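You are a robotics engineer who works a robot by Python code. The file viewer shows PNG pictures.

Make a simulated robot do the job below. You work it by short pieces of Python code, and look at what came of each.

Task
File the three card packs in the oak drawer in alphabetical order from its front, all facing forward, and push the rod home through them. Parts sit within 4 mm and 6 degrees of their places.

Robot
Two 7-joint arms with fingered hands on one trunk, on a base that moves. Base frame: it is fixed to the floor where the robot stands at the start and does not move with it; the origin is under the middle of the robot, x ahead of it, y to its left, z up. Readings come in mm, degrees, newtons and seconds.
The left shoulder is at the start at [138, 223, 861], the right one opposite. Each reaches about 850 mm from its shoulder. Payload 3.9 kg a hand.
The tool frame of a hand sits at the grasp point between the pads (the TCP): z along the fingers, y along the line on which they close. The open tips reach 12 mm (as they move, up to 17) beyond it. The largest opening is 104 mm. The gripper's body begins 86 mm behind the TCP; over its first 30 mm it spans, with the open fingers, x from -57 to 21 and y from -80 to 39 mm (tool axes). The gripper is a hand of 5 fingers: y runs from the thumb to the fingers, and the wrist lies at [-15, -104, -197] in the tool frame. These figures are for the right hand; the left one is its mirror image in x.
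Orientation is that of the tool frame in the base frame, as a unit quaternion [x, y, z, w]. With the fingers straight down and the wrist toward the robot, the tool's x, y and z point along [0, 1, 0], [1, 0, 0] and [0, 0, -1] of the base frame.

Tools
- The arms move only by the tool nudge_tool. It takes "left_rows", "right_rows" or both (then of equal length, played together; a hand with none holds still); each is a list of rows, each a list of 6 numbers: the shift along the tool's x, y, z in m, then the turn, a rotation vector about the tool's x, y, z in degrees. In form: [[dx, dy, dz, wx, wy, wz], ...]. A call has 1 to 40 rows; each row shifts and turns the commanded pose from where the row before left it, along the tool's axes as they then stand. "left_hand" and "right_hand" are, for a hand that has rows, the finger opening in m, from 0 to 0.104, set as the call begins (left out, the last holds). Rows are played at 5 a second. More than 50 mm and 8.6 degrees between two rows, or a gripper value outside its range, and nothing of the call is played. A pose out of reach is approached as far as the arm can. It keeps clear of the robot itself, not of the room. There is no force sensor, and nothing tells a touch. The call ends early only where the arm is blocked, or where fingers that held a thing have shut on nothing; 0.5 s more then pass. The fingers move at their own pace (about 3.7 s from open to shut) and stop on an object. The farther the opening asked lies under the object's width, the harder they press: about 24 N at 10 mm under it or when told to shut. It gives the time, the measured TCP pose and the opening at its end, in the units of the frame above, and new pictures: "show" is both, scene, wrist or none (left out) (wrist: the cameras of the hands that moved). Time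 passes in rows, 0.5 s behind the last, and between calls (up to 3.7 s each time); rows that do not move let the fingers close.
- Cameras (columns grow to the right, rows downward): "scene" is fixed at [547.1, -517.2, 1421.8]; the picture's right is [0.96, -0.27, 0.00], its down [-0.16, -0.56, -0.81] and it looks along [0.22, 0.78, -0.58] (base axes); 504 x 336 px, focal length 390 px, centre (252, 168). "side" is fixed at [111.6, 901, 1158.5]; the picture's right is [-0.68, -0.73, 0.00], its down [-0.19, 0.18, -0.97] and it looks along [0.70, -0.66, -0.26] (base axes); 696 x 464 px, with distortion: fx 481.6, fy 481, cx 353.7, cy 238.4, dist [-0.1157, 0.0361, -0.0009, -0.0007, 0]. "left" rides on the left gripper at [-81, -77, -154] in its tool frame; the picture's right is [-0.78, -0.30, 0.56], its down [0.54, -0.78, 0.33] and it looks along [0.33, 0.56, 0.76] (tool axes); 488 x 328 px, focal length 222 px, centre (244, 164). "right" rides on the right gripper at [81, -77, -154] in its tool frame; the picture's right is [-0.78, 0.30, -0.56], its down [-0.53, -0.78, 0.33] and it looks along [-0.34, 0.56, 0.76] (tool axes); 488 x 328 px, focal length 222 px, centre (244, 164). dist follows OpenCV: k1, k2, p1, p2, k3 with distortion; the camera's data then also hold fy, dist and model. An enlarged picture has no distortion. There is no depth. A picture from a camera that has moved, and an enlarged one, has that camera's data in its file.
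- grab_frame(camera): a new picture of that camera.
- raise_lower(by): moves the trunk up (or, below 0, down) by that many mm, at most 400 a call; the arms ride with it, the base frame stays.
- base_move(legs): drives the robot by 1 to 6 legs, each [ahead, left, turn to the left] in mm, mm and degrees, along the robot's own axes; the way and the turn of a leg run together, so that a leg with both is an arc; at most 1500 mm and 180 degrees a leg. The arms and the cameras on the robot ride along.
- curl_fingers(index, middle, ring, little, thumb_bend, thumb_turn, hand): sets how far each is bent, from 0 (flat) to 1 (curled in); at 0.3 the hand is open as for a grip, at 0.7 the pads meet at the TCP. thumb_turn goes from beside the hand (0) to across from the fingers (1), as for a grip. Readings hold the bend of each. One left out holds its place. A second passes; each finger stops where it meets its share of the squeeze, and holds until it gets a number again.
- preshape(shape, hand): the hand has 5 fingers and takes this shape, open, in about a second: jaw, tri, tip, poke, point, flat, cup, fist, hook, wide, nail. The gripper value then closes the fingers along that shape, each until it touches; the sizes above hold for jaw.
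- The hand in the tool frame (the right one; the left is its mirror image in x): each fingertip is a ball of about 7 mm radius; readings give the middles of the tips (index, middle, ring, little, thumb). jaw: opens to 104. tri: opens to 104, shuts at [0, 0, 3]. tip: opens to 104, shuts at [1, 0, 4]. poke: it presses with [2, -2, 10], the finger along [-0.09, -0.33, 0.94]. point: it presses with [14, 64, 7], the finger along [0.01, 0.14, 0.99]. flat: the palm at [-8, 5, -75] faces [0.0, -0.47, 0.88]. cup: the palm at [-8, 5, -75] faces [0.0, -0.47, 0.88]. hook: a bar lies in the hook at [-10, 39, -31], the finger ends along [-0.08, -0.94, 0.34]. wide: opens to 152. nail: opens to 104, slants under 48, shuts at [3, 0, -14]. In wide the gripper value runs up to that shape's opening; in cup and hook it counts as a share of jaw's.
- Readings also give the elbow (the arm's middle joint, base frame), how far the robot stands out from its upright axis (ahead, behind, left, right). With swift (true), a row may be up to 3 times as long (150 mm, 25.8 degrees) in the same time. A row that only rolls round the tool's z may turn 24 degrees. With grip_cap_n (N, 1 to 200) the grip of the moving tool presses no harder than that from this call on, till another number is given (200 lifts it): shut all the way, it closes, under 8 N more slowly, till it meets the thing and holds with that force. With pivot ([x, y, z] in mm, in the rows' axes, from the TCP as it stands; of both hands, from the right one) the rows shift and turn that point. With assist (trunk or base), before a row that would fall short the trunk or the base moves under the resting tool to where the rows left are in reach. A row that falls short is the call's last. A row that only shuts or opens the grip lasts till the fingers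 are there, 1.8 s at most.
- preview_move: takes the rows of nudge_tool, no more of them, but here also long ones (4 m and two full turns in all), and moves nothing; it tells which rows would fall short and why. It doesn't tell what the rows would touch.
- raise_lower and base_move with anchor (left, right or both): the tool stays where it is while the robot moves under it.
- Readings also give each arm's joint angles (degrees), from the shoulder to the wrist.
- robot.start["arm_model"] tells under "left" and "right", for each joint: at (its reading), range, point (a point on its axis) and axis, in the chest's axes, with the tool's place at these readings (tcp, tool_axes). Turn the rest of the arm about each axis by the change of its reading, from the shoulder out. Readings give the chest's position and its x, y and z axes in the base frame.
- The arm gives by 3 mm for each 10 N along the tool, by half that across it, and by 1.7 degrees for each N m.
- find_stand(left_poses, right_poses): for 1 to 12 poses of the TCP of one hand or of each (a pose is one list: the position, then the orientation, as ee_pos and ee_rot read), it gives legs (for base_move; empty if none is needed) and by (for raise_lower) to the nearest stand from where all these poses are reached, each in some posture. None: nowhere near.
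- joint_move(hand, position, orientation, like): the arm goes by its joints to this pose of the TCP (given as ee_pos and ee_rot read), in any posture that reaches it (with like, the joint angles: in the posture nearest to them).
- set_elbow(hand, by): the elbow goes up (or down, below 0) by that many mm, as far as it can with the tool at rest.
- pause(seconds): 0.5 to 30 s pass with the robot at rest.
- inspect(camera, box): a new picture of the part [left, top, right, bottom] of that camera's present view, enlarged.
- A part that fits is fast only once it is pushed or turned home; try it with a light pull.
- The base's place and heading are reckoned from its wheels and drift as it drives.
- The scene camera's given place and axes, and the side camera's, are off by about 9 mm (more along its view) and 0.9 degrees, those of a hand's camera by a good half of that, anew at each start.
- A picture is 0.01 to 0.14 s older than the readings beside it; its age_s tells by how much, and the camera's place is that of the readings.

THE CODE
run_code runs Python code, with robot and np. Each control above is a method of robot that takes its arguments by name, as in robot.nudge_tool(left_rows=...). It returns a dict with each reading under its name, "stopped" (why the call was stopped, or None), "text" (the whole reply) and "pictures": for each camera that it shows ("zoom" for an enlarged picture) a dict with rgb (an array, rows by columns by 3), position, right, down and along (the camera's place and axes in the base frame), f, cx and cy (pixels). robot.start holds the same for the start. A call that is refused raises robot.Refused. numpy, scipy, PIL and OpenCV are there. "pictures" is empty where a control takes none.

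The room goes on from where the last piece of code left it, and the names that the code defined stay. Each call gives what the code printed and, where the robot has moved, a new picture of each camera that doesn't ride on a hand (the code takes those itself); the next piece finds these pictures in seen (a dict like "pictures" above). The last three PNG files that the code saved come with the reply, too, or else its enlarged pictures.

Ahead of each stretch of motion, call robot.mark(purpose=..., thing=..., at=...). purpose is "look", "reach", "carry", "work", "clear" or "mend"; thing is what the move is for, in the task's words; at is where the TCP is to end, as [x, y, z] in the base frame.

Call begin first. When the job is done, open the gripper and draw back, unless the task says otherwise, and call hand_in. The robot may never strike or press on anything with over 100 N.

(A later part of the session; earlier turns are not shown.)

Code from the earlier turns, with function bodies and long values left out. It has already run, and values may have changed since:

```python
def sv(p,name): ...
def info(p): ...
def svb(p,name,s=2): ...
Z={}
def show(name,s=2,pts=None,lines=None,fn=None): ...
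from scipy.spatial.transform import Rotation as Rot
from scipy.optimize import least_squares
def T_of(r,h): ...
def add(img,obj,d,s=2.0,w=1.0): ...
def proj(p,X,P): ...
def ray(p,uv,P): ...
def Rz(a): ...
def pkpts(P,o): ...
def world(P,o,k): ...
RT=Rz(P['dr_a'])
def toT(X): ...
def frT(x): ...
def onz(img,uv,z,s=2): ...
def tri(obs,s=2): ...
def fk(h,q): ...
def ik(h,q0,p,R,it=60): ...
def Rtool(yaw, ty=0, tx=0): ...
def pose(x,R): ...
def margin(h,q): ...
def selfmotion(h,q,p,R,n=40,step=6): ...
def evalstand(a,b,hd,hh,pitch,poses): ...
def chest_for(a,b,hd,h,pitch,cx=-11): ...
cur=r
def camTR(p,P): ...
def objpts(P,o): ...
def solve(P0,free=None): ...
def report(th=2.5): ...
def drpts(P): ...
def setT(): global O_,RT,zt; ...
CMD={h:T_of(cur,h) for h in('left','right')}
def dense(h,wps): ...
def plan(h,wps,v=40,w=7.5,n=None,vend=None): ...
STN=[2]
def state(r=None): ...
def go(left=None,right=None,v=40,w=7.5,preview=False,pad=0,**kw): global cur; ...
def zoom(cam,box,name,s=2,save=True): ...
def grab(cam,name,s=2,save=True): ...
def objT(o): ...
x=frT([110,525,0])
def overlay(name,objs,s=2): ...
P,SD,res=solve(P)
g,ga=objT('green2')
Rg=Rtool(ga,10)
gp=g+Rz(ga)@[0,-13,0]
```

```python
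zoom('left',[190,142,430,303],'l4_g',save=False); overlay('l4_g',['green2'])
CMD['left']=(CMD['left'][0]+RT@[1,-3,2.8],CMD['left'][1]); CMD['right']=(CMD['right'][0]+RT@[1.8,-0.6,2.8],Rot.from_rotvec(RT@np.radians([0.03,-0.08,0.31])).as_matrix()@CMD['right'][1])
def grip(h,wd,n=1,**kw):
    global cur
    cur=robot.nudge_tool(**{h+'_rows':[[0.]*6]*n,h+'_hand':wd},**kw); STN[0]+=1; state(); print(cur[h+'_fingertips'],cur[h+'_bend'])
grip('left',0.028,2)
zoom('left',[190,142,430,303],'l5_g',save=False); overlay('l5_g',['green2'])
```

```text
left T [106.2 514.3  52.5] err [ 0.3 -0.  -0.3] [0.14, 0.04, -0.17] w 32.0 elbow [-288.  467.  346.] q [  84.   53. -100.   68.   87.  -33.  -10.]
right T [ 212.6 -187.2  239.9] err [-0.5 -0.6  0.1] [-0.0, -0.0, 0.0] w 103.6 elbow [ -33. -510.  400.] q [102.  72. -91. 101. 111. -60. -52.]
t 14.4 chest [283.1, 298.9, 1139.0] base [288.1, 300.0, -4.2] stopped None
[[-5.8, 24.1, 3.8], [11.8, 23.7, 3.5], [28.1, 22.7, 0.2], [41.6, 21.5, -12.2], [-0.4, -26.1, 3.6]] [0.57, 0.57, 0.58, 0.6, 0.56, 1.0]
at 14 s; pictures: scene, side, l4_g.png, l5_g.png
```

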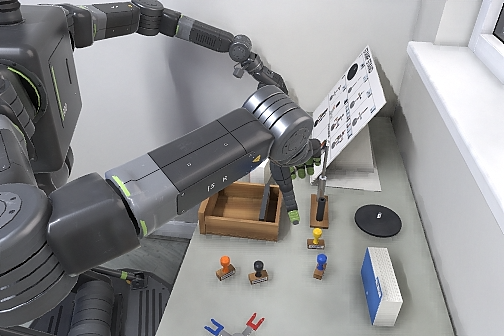

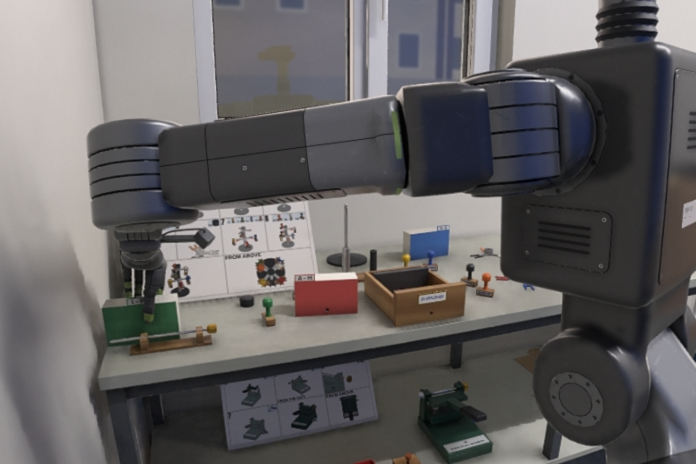

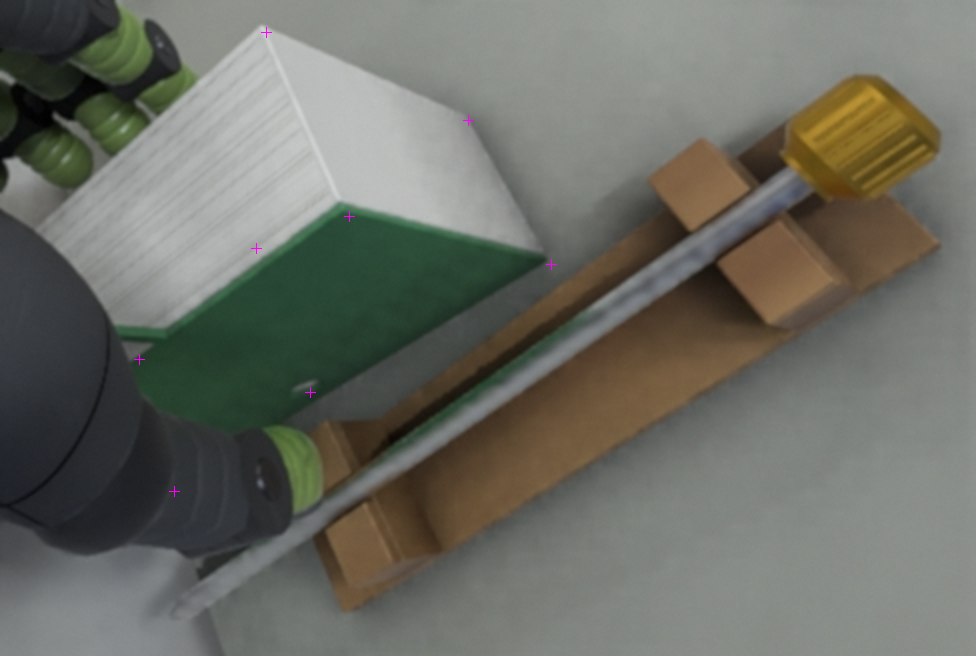

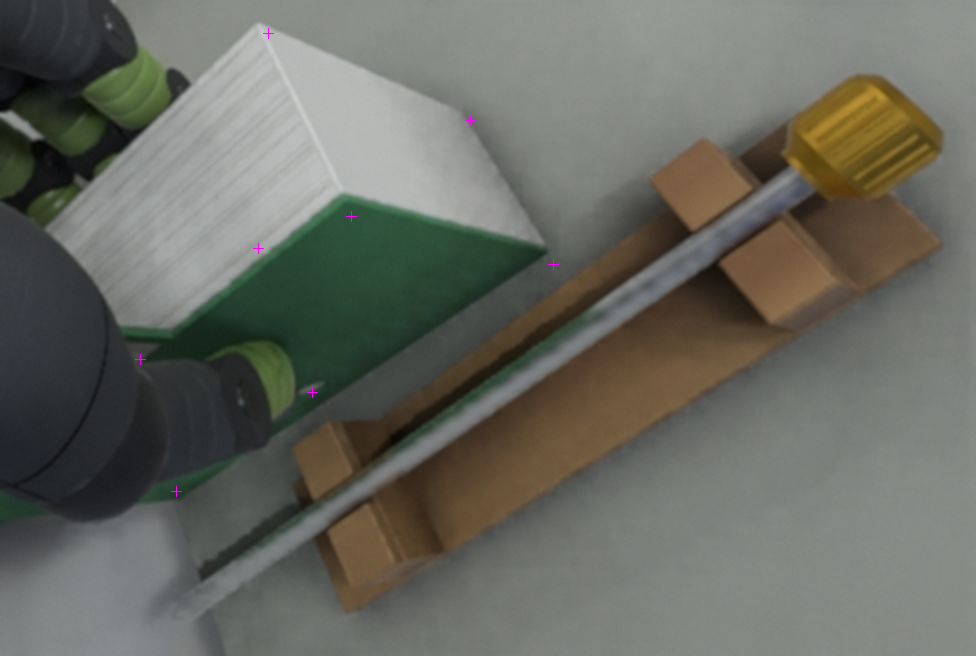

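```python
add('l4_g','green2',dict(TBR=(263,25),TFR=(343,208),BFR=(547,260),hole=(305,387)))
P,SD,res=solve(P); report(); setT()
from scipy.ndimage import map_coordinates, gaussian_filter
def edge_find(img,A,B,rng=5,t0=0.06,t1=0.94,n=24):
    p=Z[img]
    if '_g' not in p: p['_g']=[gaussian_filter(np.asarray(p['rgb'])[:,:,c].astype(float),0.8) for c in range(3)]
    a,b=proj(p,A,P),proj(p,B,P); d=(b-a)/np.hypot(*(b-a)); nn=np.array([-d[1],d[0]]); Hh,Ww=p['_g'][0].shape
    ss=np.arange(-rng,rng+.01,0.25); pts=[];off=[];ts=[]
    for t in np.linspace(t0,t1,n):
        c=proj(p,A+(B-A)*t,P)
        if not(rng+1<c[0]<Ww-rng-1 and rng+1<c[1]<Hh-rng-1): continue
        prof=0
        for k in(-1.5,0,1.5):
            q=c+k*d+ss[:,None]*nn-0.5; prof=prof+np.array([map_coordinates(g,[q[:,1],q[:,0]],order=1) for g in p['_g']])/3
        gm=gaussian_filter(np.linalg.norm(np.gradient(prof,axis=1),axis=0),1.5); i=int(np.argmax(gm))
        if 0<i<len(ss)-1 and gm[i]>0.8: pts.append(c+ss[i]*nn); off.append(ss[i]); ts.append((c-a)@d)
    if len(pts)<6: return None
    ts=np.array(ts);off=np.array(off);best=None
    for i in range(len(ts)):
        for j in range(i+3,len(ts)):
            m=(off[j]-off[i])/(ts[j]-ts[i]); inl=abs(off-off[i]-m*(ts-ts[i]))<0.6
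            if best is None or inl.sum()>best.sum(): best=inl
    if best.sum()<max(6,0.45*len(ts)): return None
    c=np.polyfit(ts[best],off[best],1)
    return np.array([a+t*d+np.polyval(c,t)*nn for t in(ts[best].min(),ts[best].max())])
def fit6(o,t0,R0,pts=(),edges=(),upright=False,rngs=(5,3),z=None,draw=True):
    L={k:np.array(v,float) for k,v in pkpts(P,o).items()}; E=[]
    def tr(x):
        if upright: return np.r_[t0[:2]+x[:2],t0[2]+x[2] if z is None else z],Rz(x[5])@R0
        return t0+x[:3],Rot.from_rotvec(np.radians(x[3:])).as_matrix()@R0
    def f(x):
        t,R=tr(x); r=list(x/30)
        for img,d in pts:
            for k,uv in d.items(): r.extend((proj(Z[img],t+R@L[k],P)-np.array(uv)/2)/(1.5 if E else 0.7))
        for img,ka,kb,uvs in E:
            a=proj(Z[img],t+R@L[ka],P);b=proj(Z[img],t+R@L[kb],P);d=(b-a)/np.hypot(*(b-a)); r.extend((uvs-a)@np.array([-d[1],d[0]])/0.5)
        return np.array(r)
    s=least_squares(f,np.zeros(6),loss='soft_l1',f_scale=1.5)
    for rg in (rngs if edges else ()):
        t,R=tr(s.x); E.clear()
        for img,es in edges:
            for e in es.split():
                q=e.split(':'); ka,kb=q[0].split('-'); kw=dict(t0=float(q[1]),t1=float(q[2])) if len(q)>1 else {}
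                u=edge_find(img,t+R@L[ka],t+R@L[kb],rg,**kw)
                if u is not None: E.append((img,ka,kb,u))
        s=least_squares(f,s.x,loss='soft_l1',f_scale=1.5)
    t,R=tr(s.x)
    print(o,'T',toT(t).round(2).tolist(),'rot',np.degrees(Rot.from_matrix(RT.T@R).as_rotvec()).round(2).tolist(),'edges',len(E),'rms',np.sqrt(np.mean(s.fun[6:]**2)).round(2),'sd',np.sqrt(np.diag(np.linalg.inv(s.jac.T@s.jac))).round(2).tolist())
    if draw:
        for img in {i for i,_ in pts}|{i for i,_ in edges}: show(img,2,pts=[proj(Z[img],t+R@v,P) for v in L.values()],lines=[e[3] for e in E if e[0]==img])
    return t,R
g,ga=objT('green2')
tg,Rg_=fit6('green',frT(g),RT@Rz(ga),pts=[('l5_g',dict(TBR=(259,22),TFR=(345,199),BFR=(547,252),hole=(312,388)))],edges=[('l5_g','TBR-TBL:0.05:0.4 TBR-BBR BBR-BFR BFR-BFL:0.03:0.5')])
def inhand(h,t,R):
    p,Rt=CMD[h]; return Rt.T@(t-p),Rt.T@R
def tool_for(ih,x,R=None):
    R=RT if R is None else R; Rt=R@ih[1].T; return frT(x)-Rt@ih[0],Rt
IH=inhand('left',tg,Rg_); print(IH)
```

```text
zt 752.38~2.26 | dr_x 639.29~1.18 | dr_y 210.76~1.01 | dr_a -23.79~0.15 | FW 150.58~0.44 | FH 71.05~0.29 | FT 13.50~0.15 | OW 143.85~0.46 | IW 129.86~0.95 | WH 53.05~0.26 | DL 180.88~0.55 | fa 136.73~0.43 | fT 11.35~0.22 | fH 61.11~0.25 | fW 128.24~0.40 | fl 7.91~0.50 | hz 20.01~0.30 | W 125.86~0.37 | H 75.30~0.24 | red_T 39.25~0.21 | green_T 39.25~0.22 | blue_T 39.29~0.27 | ph 11.80~0.18 | red_x 820.59~1.02 | red_y 325.96~0.84 | red_a -34.56~0.17 | green_x 1003.96~1.46 | green_y 591.39~1.40 | green_a -27.60~0.19 | blue_x 920.44~1.10 | blue_y -121.52~1.05 | blue_a -18.72~0.18 | scene0 -4.49~1.85 | scene1 9.28~1.90 | scene2 -4.15~2.71 | scene3 0.09~0.04 | scene4 0.10~0.14 | scene5 -0.47~0.10 | side0 1.14~2.95 | side1 0.27~2.18 | side2 -3.86~3.44 | side3 -0.25~0.04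 | side4 -0.12~0.15 | side5 -0.02~0.05 | left0 0.28~1.43 | left1 -1.72~1.44 | left2 -5.65~2.32 | left3 0.40~0.13 | left4 0.52~0.11 | left5 0.12~0.14 | right0 1.70~1.51 | right1 0.90~1.10 | right2 4.97~2.24 | right3 -0.03~0.12 | right4 -0.27~0.10 | right5 -0.19~0.12 | foot 2.02~0.22 | Ex 5.68~1.11 | Ey 3.69~1.39 | Ea 0.00~0.11 | green2_x 949.07~1.59 | green2_y 651.61~1.52 | green2_a -29.29~0.20
rms 0.6927383669766053
('s_dr', 'dr', 'holeI') [0.6 3.1]
('r2_dr', 'dr', 'fbL') [-3.  -3.5]
green T [104.6, 527.98, 0.86] rot [-0.03, -0.03, -3.32] edges 4 rms 0.44 sd [0.43, 0.18, 0.92, 0.19, 0.46, 0.25]
(array([ 4.7, -1.1, 52.1]), array([[ 0. ,  1. ,  0.2],
       [ 1. , -0. , -0. ],
       [ 0. ,  0.2, -1. ]]))
at 14 s; pictures: l5_g.png
```

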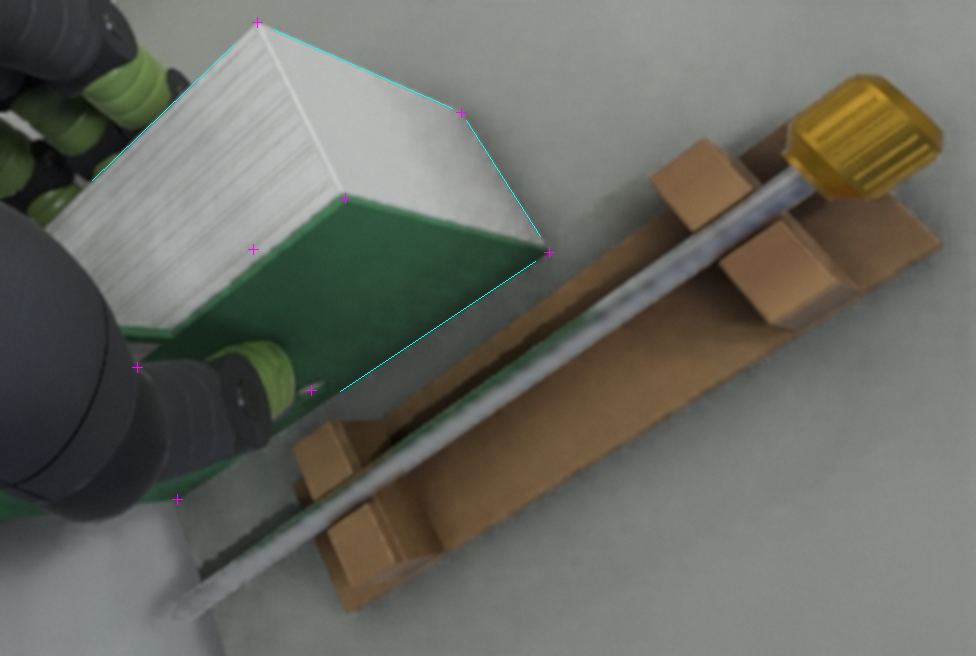

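```python
robot.mark(purpose='carry',thing='card pack I-P',at=[float(v) for v in tool_for(IH,[75.1,0,8])[0]])
go(left=[tool_for(IH,[106,525,40],Rg_),tool_for(IH,[100,440,108],RT@Rz(-2.5)),tool_for(IH,[88,240,118],RT@Rz(-1)),tool_for(IH,[76,30,112]),tool_for(IH,[75.1,0,68])],left_hand=0.023)
grab('left','L6'); zoom('side',[350,230,486,320],'d6'); zoom('right',[40,0,265,151],'r6')
```

```text
18 rows
left T [ 73.1 -13.1 115.3] err [-2.6  0.6 -3.2] [0.09, -0.27, -0.16] w 30.1 elbow [-91. 262. 377.] q [  94.    2. -103.  105.   48.  -83.   85.]
right T [ 212.6 -187.5  236.8] err [ 0.4 -1.  -1.5] [0.13, 0.03, -0.1] w 103.6 elbow [ -35. -508.  405.] q [105.  72. -94. 101. 112. -60. -52.]
t 18.7 chest [283.5, 298.4, 1136.6] base [288.1, 300.0, -4.2] stopped None
at 19 s; pictures: scene, side, L6.png, d6.png, r6.png
```

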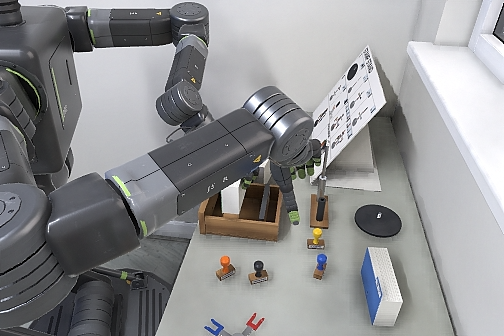

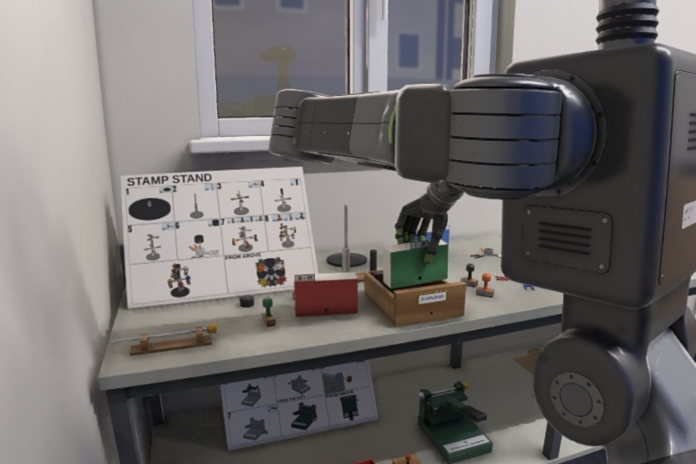

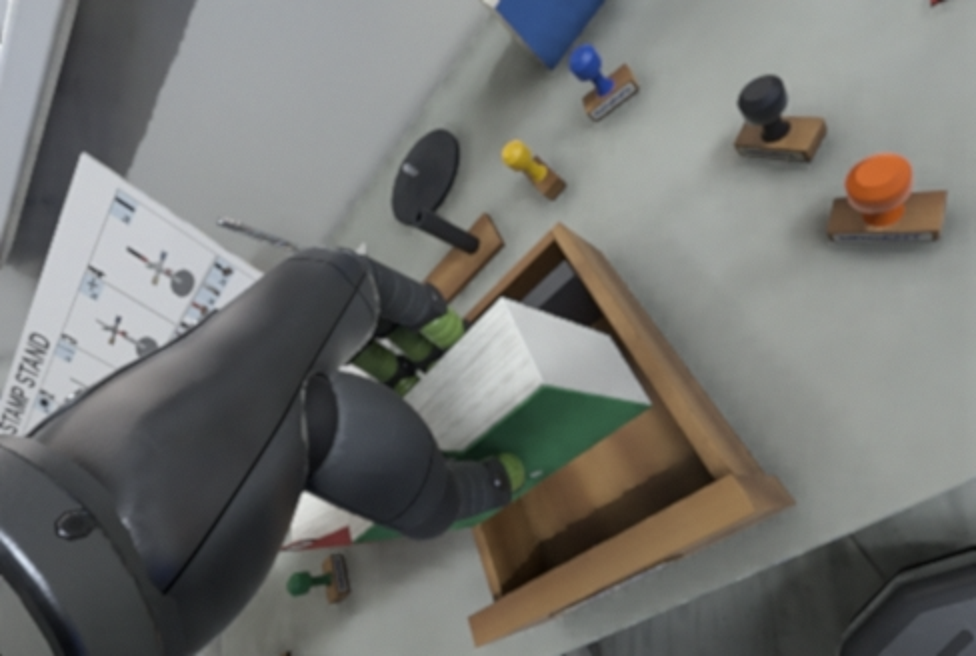

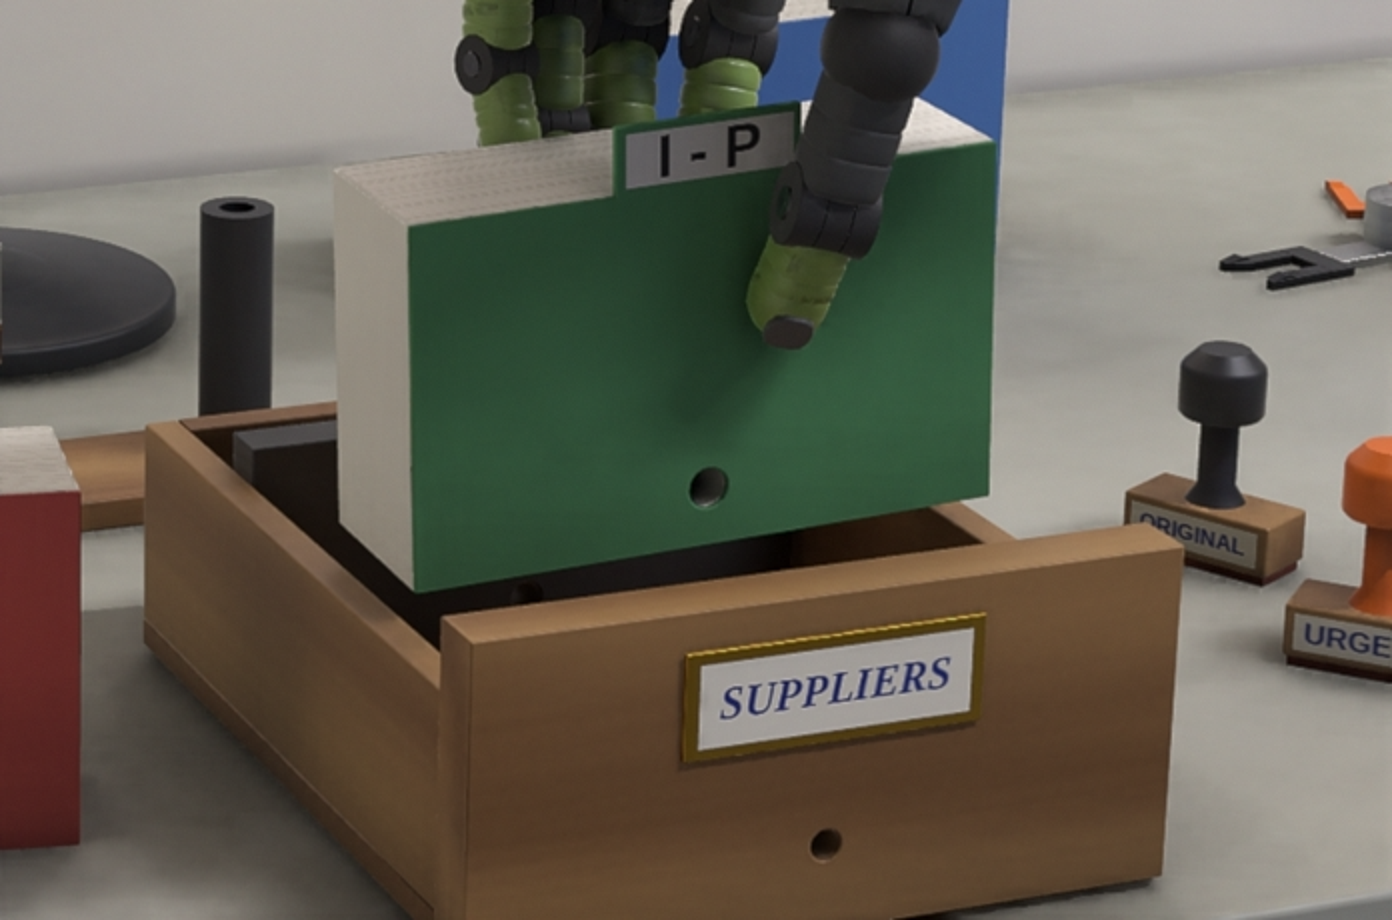

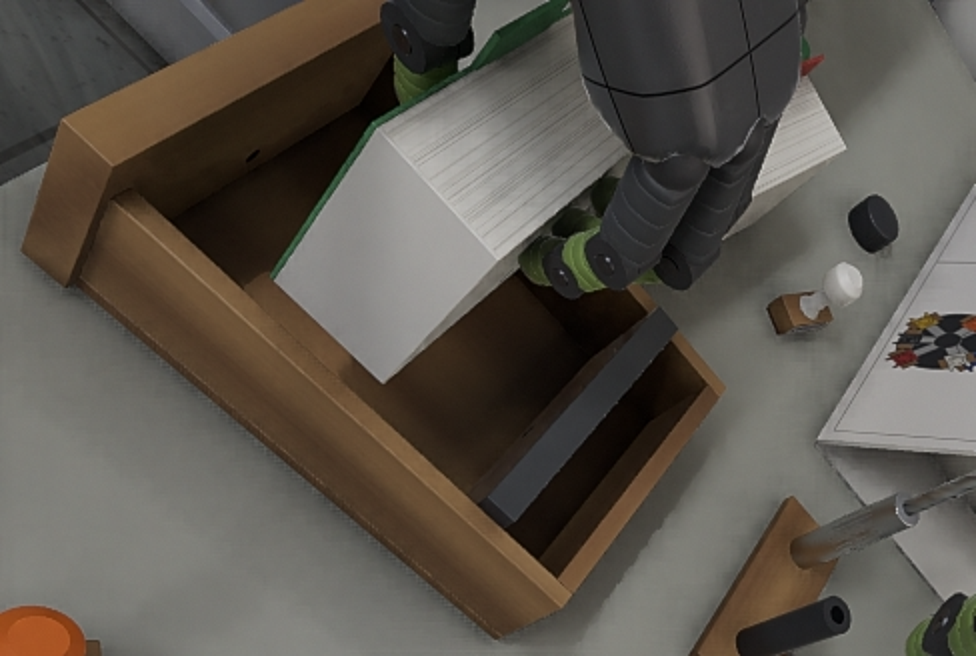

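```python
zoom('scene',[196,170,304,242],'s6'); zoom('left',[150,105,480,327],'l6',save=False); overlay('l6',['dr'])
```

```text
at 19 s; pictures: s6.png, l6.png
```

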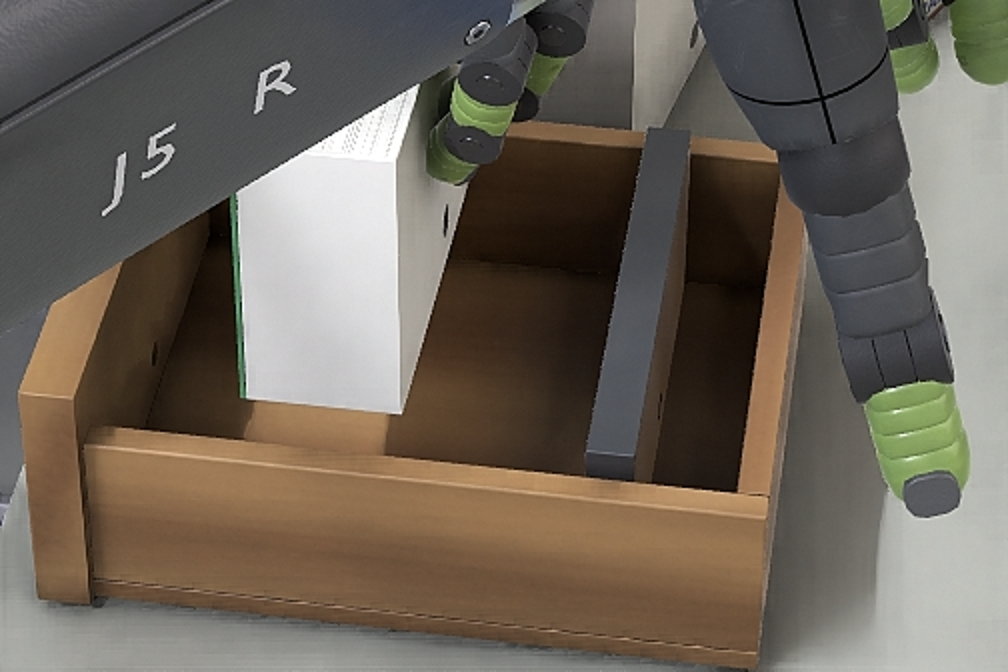

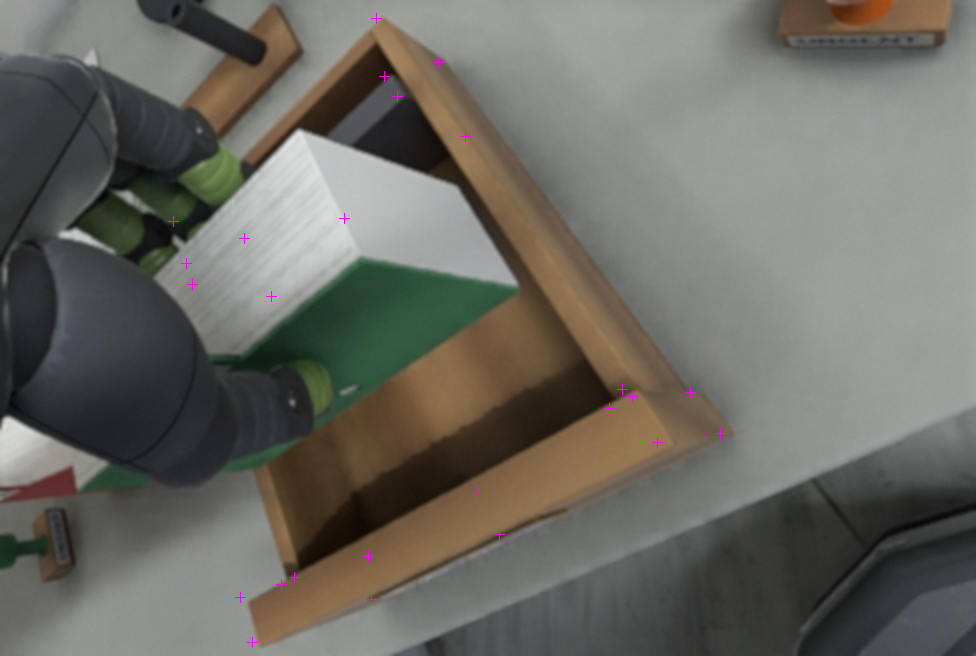

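```python
_dr2=drpts
def drpts(P):
    d=_dr2(P); d['wRbi']=(P['DL'],-P['IW']/2,P['WH']); d['wLbi']=(P['DL'],P['IW']/2,P['WH']); d['wRfb']=(P['FT'],-P['OW']/2,P['foot']); d['wLfb']=(P['FT'],P['OW']/2,P['foot']); d['BBL']=(P['FT'],P['FW']/2,P['foot'])
    return d
def locate(img,pts={},edges='',rngs=(5,2.5),draw=False):
    s_=Z[img]['stn']; ks=[f'n{s_}_{i}' for i in range(6)]; Wd=objpts(P,'dr'); E=[]
    for k in ks: P.setdefault(k,0.)
    def f(x):
        P.update(zip(ks,x)); r=list(x[:3]/3)+list(x[3:]/0.3)
        for k,uv in pts.items(): r.extend((proj(Z[img],Wd[k],P)-np.array(uv)/2)/(1.2 if E else 0.7))
        for ka,kb,uvs in E:
            a=proj(Z[img],Wd[ka],P);b=proj(Z[img],Wd[kb],P);d=(b-a)/np.hypot(*(b-a)); r.extend((uvs-a)@np.array([-d[1],d[0]])/0.5)
        return np.array(r)
    s=least_squares(f,np.array([P[k] for k in ks])+1e-3,loss='soft_l1',f_scale=1.5); f(s.x)
    for rg in (rngs if edges else ()):
        E.clear()
        for e in edges.split():
            q=e.split(':'); ka,kb=q[0].split('-'); kw=dict(t0=float(q[1]),t1=float(q[2])) if len(q)>1 else {}
            u=edge_find(img,Wd[ka],Wd[kb],rg,**kw)
            if u is not None: E.append((ka,kb,u))
        s=least_squares(f,s.x,loss='soft_l1',f_scale=1.5); f(s.x)
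    print(img,'offset T',(s.x[:3]@RT).round(2).tolist(),(s.x[3:]@RT).round(2).tolist(),'edges',len(E),'rms',np.sqrt(np.mean(s.fun[6:]**2)).round(2))
    if draw: show(img,2,pts=[proj(Z[img],v,P) for v in Wd.values()],lines=[e[2] for e in E])
locate('l6',dict(BTR=(642,394),FTR=(670,444),FBR=(731,434),BTL=(248,601),FTL=(260,647),wRbo=(383,18)),'BTR-BTL wRfi-wRbi wRfb-wRbb BTL-FTL wRbo-wLbo:0.05:0.45')
locate('r6',dict(FTR=(63,118),BTR=(112,166),FBR=(21,249),wRbo=(563,606),wLbo=(727,387)),'FTR-FTL:0.05:0.45 BTR-BTL:0.05:0.4 FTR-FBR wRfi-wRbi wRbo-wLbo fBR-fBL wRbo-wRbb')
tg,Rg_=fit6('green',frT([74,0,66]),RT,pts=[('d6',dict(TFL=(409,226),TFR=(994,140),BFL=(415,593),BFR=(989,494),hole=(709,486))),('s6',dict(BFR=(240,397),BBR=(402,414),TBR=(396,162))),('r6',dict(TFR=(372,124),BFR=(271,275),BBR=(383,383),TBR=(497,261))),('l6',dict(TBR=(300,128),BBR=(457,186),BFR=(520,291),TFR=(362,261)))],
 edges=[('d6','TFL-BFL TFR-BFR BFL-BFR BFL-BBL'),('s6','BFR-BBR BBR-BBL:0.05:0.6'),('r6','BFR-BBR BBR-BBL:0.05:0.35 TFR-BFR'),('l6','TBR-TBL:0.05:0.4 TBR-BBR BBR-BFR BFR-BFL:0.03:0.5')])
```

```text
l6 offset T [1.57, 2.39, 0.24] [0.21, -0.18, -0.12] edges 5 rms 0.95
r6 offset T [-0.6, 0.4, -1.38] [0.0, 0.1, -0.09] edges 7 rms 0.45
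green T [72.55, -0.1, 62.27] rot [-2.59, -0.49, -0.88] edges 13 rms 1.18 sd [0.13, 0.17, 0.11, 0.14, 0.17, 0.14]
at 19 s; pictures: d6.png, l6.png, s6.png
```

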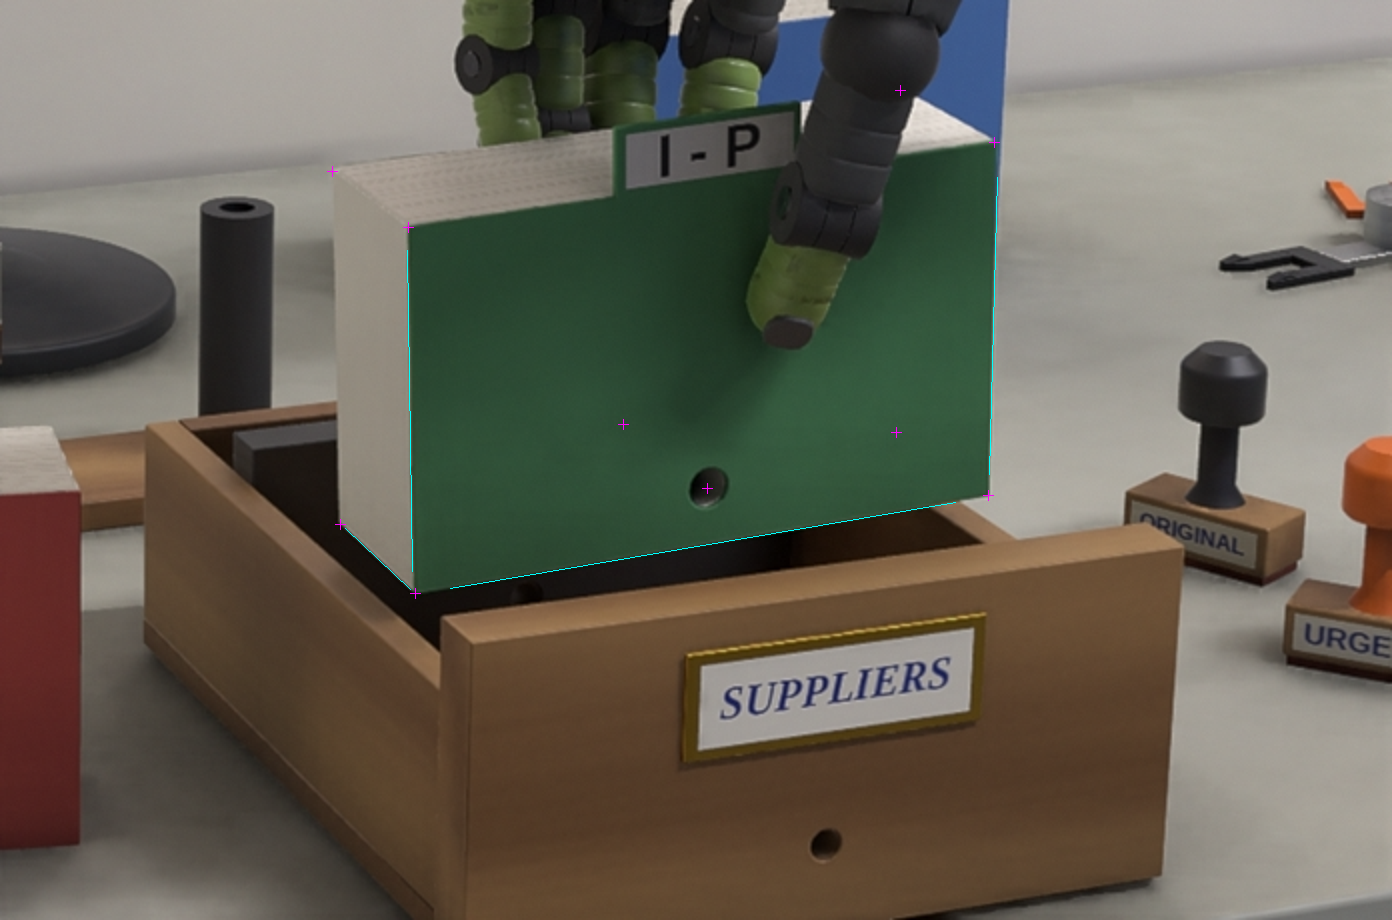

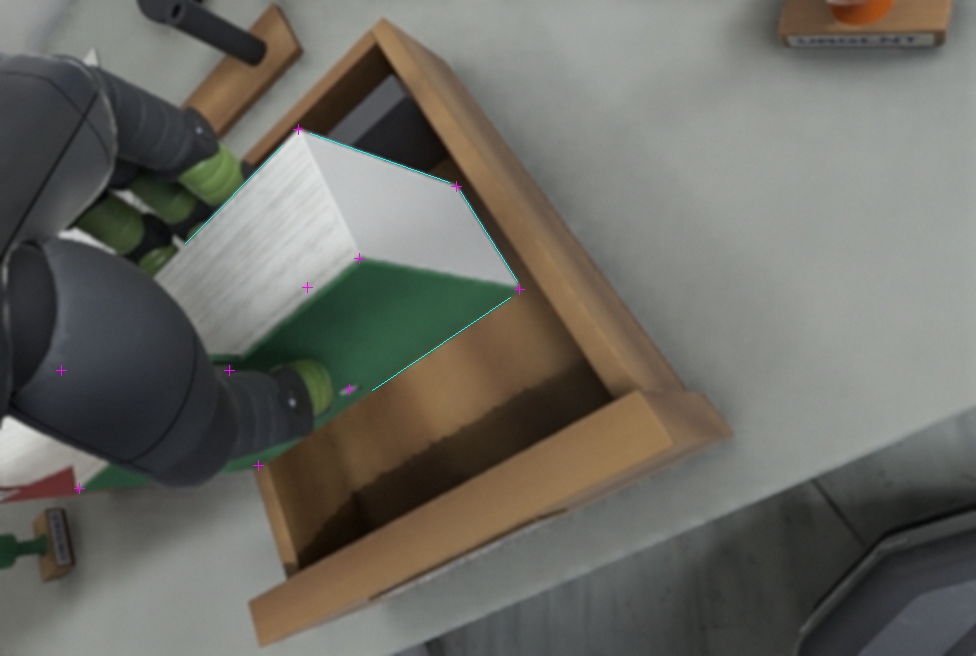

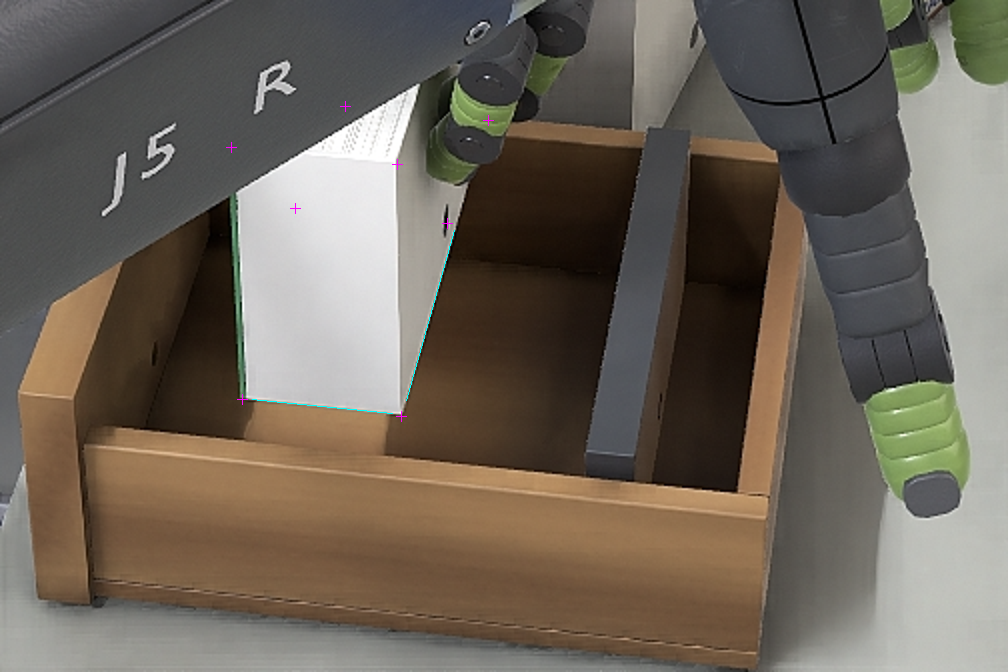

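```python
IH=inhand('left',tg,Rg_)
go(left=[tool_for(IH,[75.1,0,58]),tool_for(IH,[75.1,0,11.5])],v=10,w=3)
def look4(tag,h='left'):
    zoom('side',[350,236,486,326],'d'+tag,save=False); zoom('scene',[196,170,304,242],'s'+tag,save=False)
look4('7'); zoom('right',[40,0,265,151],'r7',save=False); zoom('left',[150,90,488,317],'l7',save=False)
REDG='FTR-FTL:0.05:0.45 BTR-BTL:0.05:0.4 FTR-FBR wRfi-wRbi wRbo-wLbo fBR-fBL wRbo-wRbb'
locate('r7',{},REDG)
tg,Rg_=fit6('green',frT([75.1,0,11.5]),RT,edges=[('d7','TFL-BFL:0.05:0.4 TFR-BFR:0.05:0.3 TFL-TFR:0.03:0.3 TBL-BBL:0.05:0.35'),('s7','TBR-BBR:0.03:0.35 TBR-TBL:0.03:0.3 TFR-BFR:0.03:0.35'),('r7','TBR-BBR:0.03:0.35 TBR-TBL:0.05:0.35 TFR-BFR:0.03:0.35 TFR-TBR')],rngs=(7,3))
```

```text
8 rows
left T [ 77.3 -14.7  66.2] err [-1.7  1.3 -0.8] [0.09, -0.12, 0.12] w 30.2 elbow [-88. 246. 340.] q [  87.   -1. -105.   99.   42.  -84.   84.]
right T [ 212.5 -187.6  236.7] err [ 0.3 -1.  -1.6] [0.13, 0.03, -0.1] w 103.6 elbow [ -34. -507.  404.] q [105.  72. -94. 101. 112. -59. -52.]
t 20.7 chest [283.2, 297.0, 1139.2] base [288.1, 300.0, -4.2] stopped None
r7 offset T [-0.64, 0.55, -1.01] [-0.04, 0.09, -0.09] edges 7 rms 0.47
green T [77.71, 0.74, 14.64] rot [-0.02, -1.18, 0.12] edges 11 rms 1.68 sd [0.59, 0.64, 0.24, 0.32, 0.45, 0.23]
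at 21 s; pictures: scene, side, r7.png, d7.png, s7.png
```

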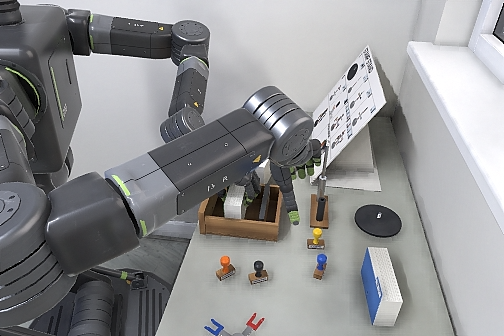

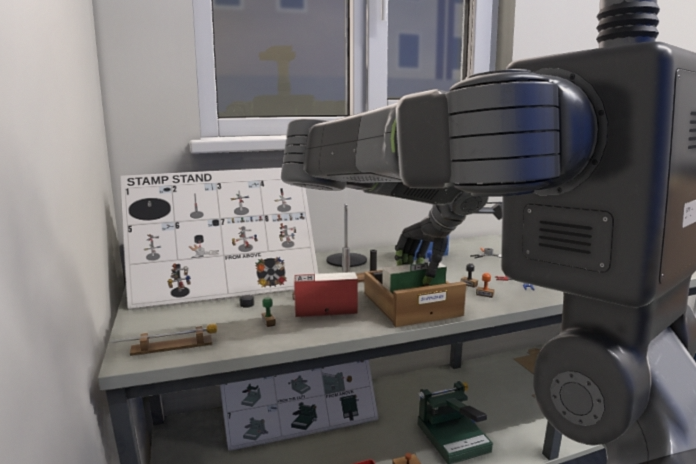

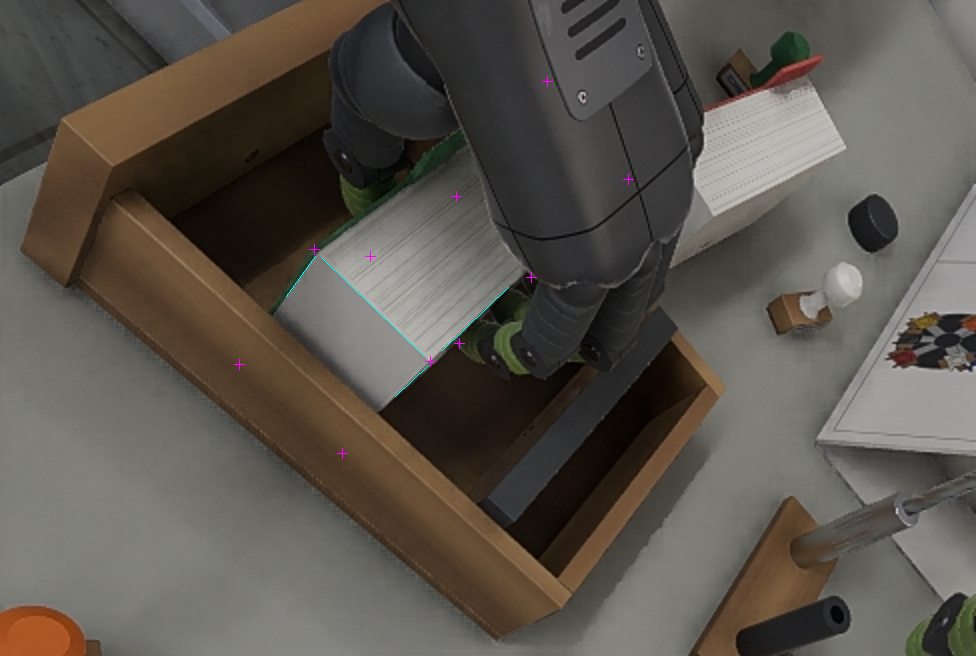

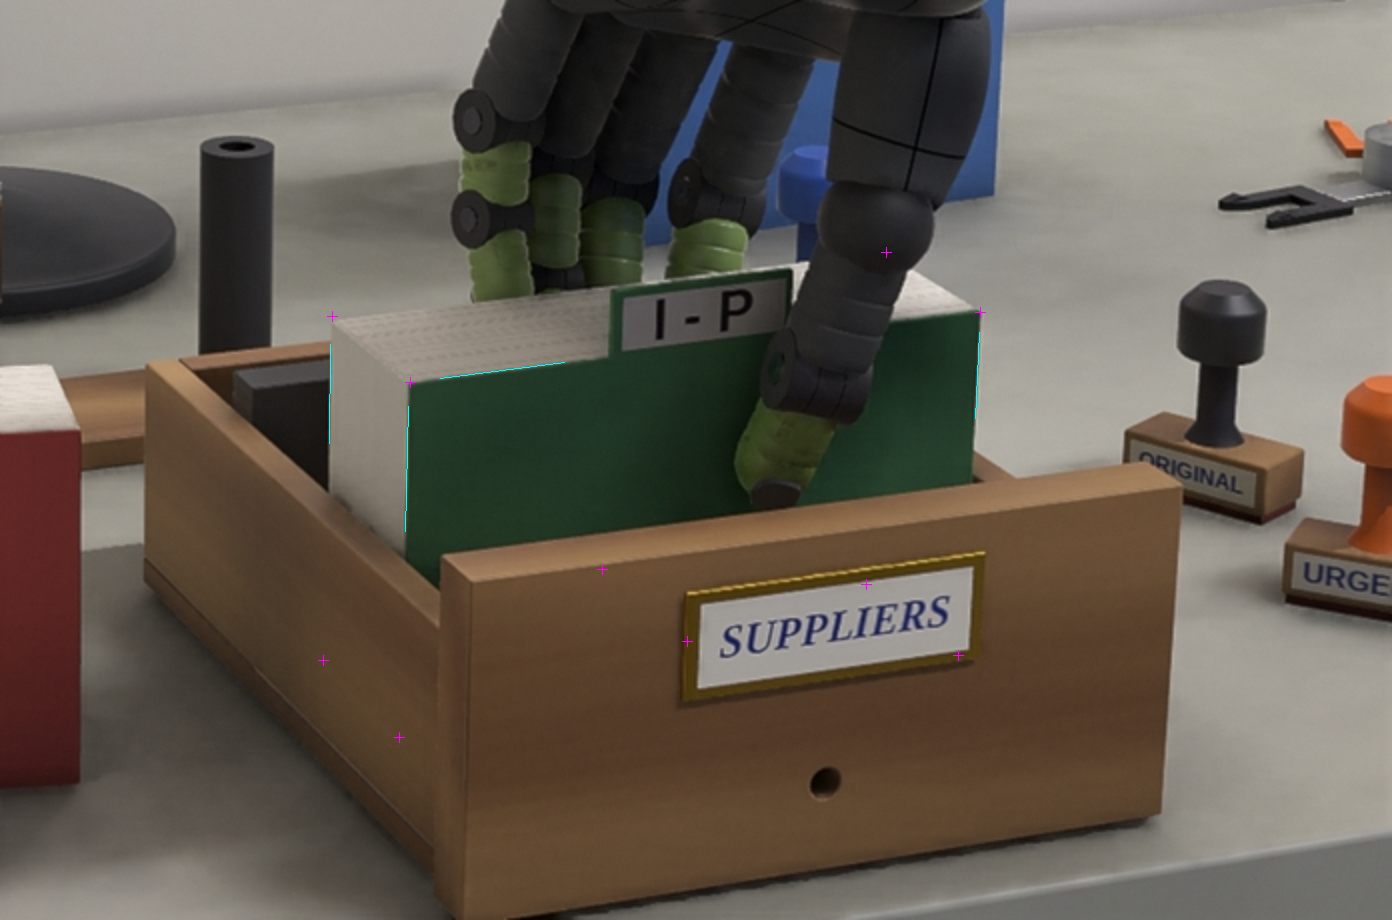

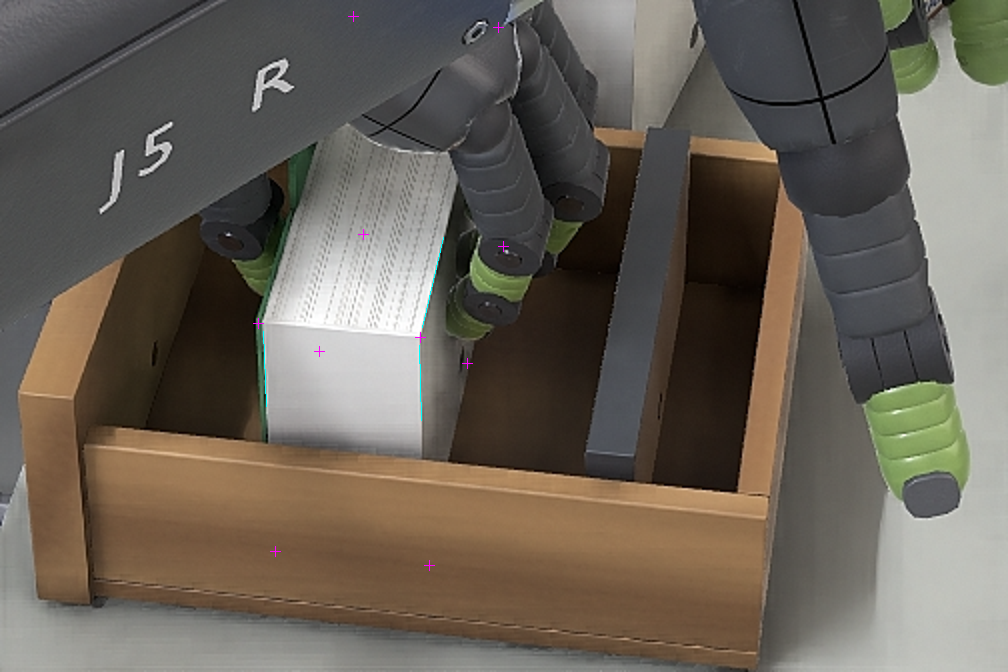

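```python
_pk=pkpts
def pkpts(P,o):
    d=_pk(P,o)
    for k in('TFL','TFR','BFL','BFR'): d[k.replace('F','C')]=(d[k][0]+1.3,)+d[k][1:]
    return d
pts7=[('d7',dict(TFL=(409,383),TFR=(981,311),TBL=(331,320))),('s7',dict(TFR=(257,323),TBR=(419,337))),('r7',dict(TFR=(313,249),TBR=(429,363)))]
ed7=[('d7','TFL-BFL:0.05:0.4 TFR-BFR:0.05:0.3 TFL-TFR:0.03:0.3 TBL-BBL:0.05:0.35'),('s7','TBR-BBR:0.03:0.45 TBR-TBL:0.03:0.4 TCR-BCR:0.03:0.45'),('r7','TBR-BBR:0.03:0.35 TBR-TBL:0.05:0.35 TCR-BCR:0.03:0.35 TFR-TBR')]
tg,Rg_=fit6('green',frT([75.1,0,11.5]),RT,pts=pts7,edges=ed7,rngs=(3,2),draw=False)
tg2,Rg2=fit6('green',frT([75.1,0,11.5]),RT,pts=pts7,edges=ed7,rngs=(3,2),draw=False,upright=True)
show('l7')
```

```text
green T [76.48, 0.9, 14.38] rot [-0.02, -0.41, 0.05] edges 11 rms 0.67 sd [0.36, 0.45, 0.17, 0.23, 0.27, 0.18]
green T [75.91, 1.01, 14.29] rot [0.0, 0.0, 0.13] edges 11 rms 0.71 sd [0.11, 0.17, 0.15, 30.0, 30.0, 0.14]
at 21 s; pictures: l7.png
```

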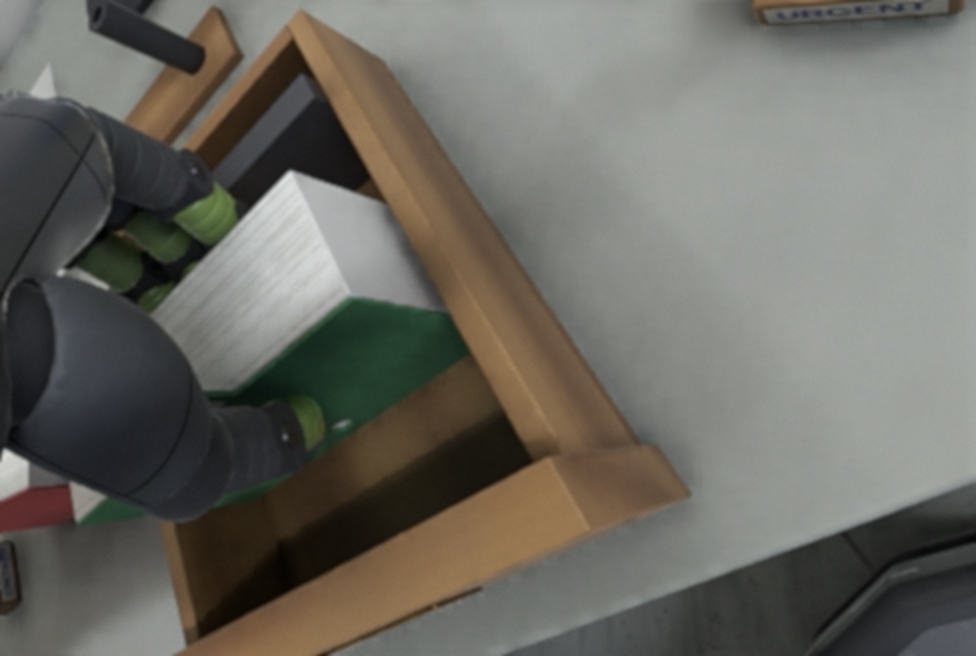

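```python
def rel(h,d,rv=(0,0,0)):
    p,R=CMD[h]; return (p+RT@np.array(d,float),Rot.from_rotvec(RT@np.radians(rv)).as_matrix()@R)
go(left=[rel('left',[-0.9,-0.9,-7.3])],v=6)
look4('8'); zoom('right',[40,0,265,151],'r8',save=False); locate('r8',{},REDG)
ren=lambda E,t:[(i[0]+t,e) for i,e in E]
tg,Rg_=fit6('green',frT([75.1,0,7.9]),RT,edges=ren(ed7,'8'),rngs=(5,2),draw=False)
tg,Rg_=fit6('green',frT([75.1,0,7.9]),RT,edges=ren(ed7,'8'),rngs=(5,2),upright=True,draw=False); show('s8')
```

```text
3 rows
left T [ 74.6 -15.2  59.7] err [-3.5  1.8  0. ] [0.1, -0.11, 0.02] w 29.8 elbow [-88. 245. 331.] q [  86.   -1. -106.   99.   41.  -84.   84.]
right T [ 212.6 -187.7  236.8] err [ 0.3 -1.1 -1.5] [0.13, 0.03, -0.1] w 103.6 elbow [ -34. -507.  404.] q [105.  72. -94. 101. 112. -59. -52.]
t 21.7 chest [283.1, 296.8, 1139.2] base [288.1, 300.0, -4.2] stopped None
r8 offset T [-0.69, 0.52, -1.06] [-0.04, 0.07, -0.08] edges 7 rms 0.5
green T [74.77, 0.7, 7.62] rot [0.37, -0.15, 0.13] edges 11 rms 0.64 sd [0.37, 0.48, 0.19, 0.25, 0.29, 0.18]
green T [74.78, 0.16, 7.69] rot [0.0, 0.0, -0.0] edges 11 rms 0.78 sd [0.12, 0.19, 0.17, 30.0, 30.0, 0.15]
at 22 s; pictures: scene, side, s8.png
```

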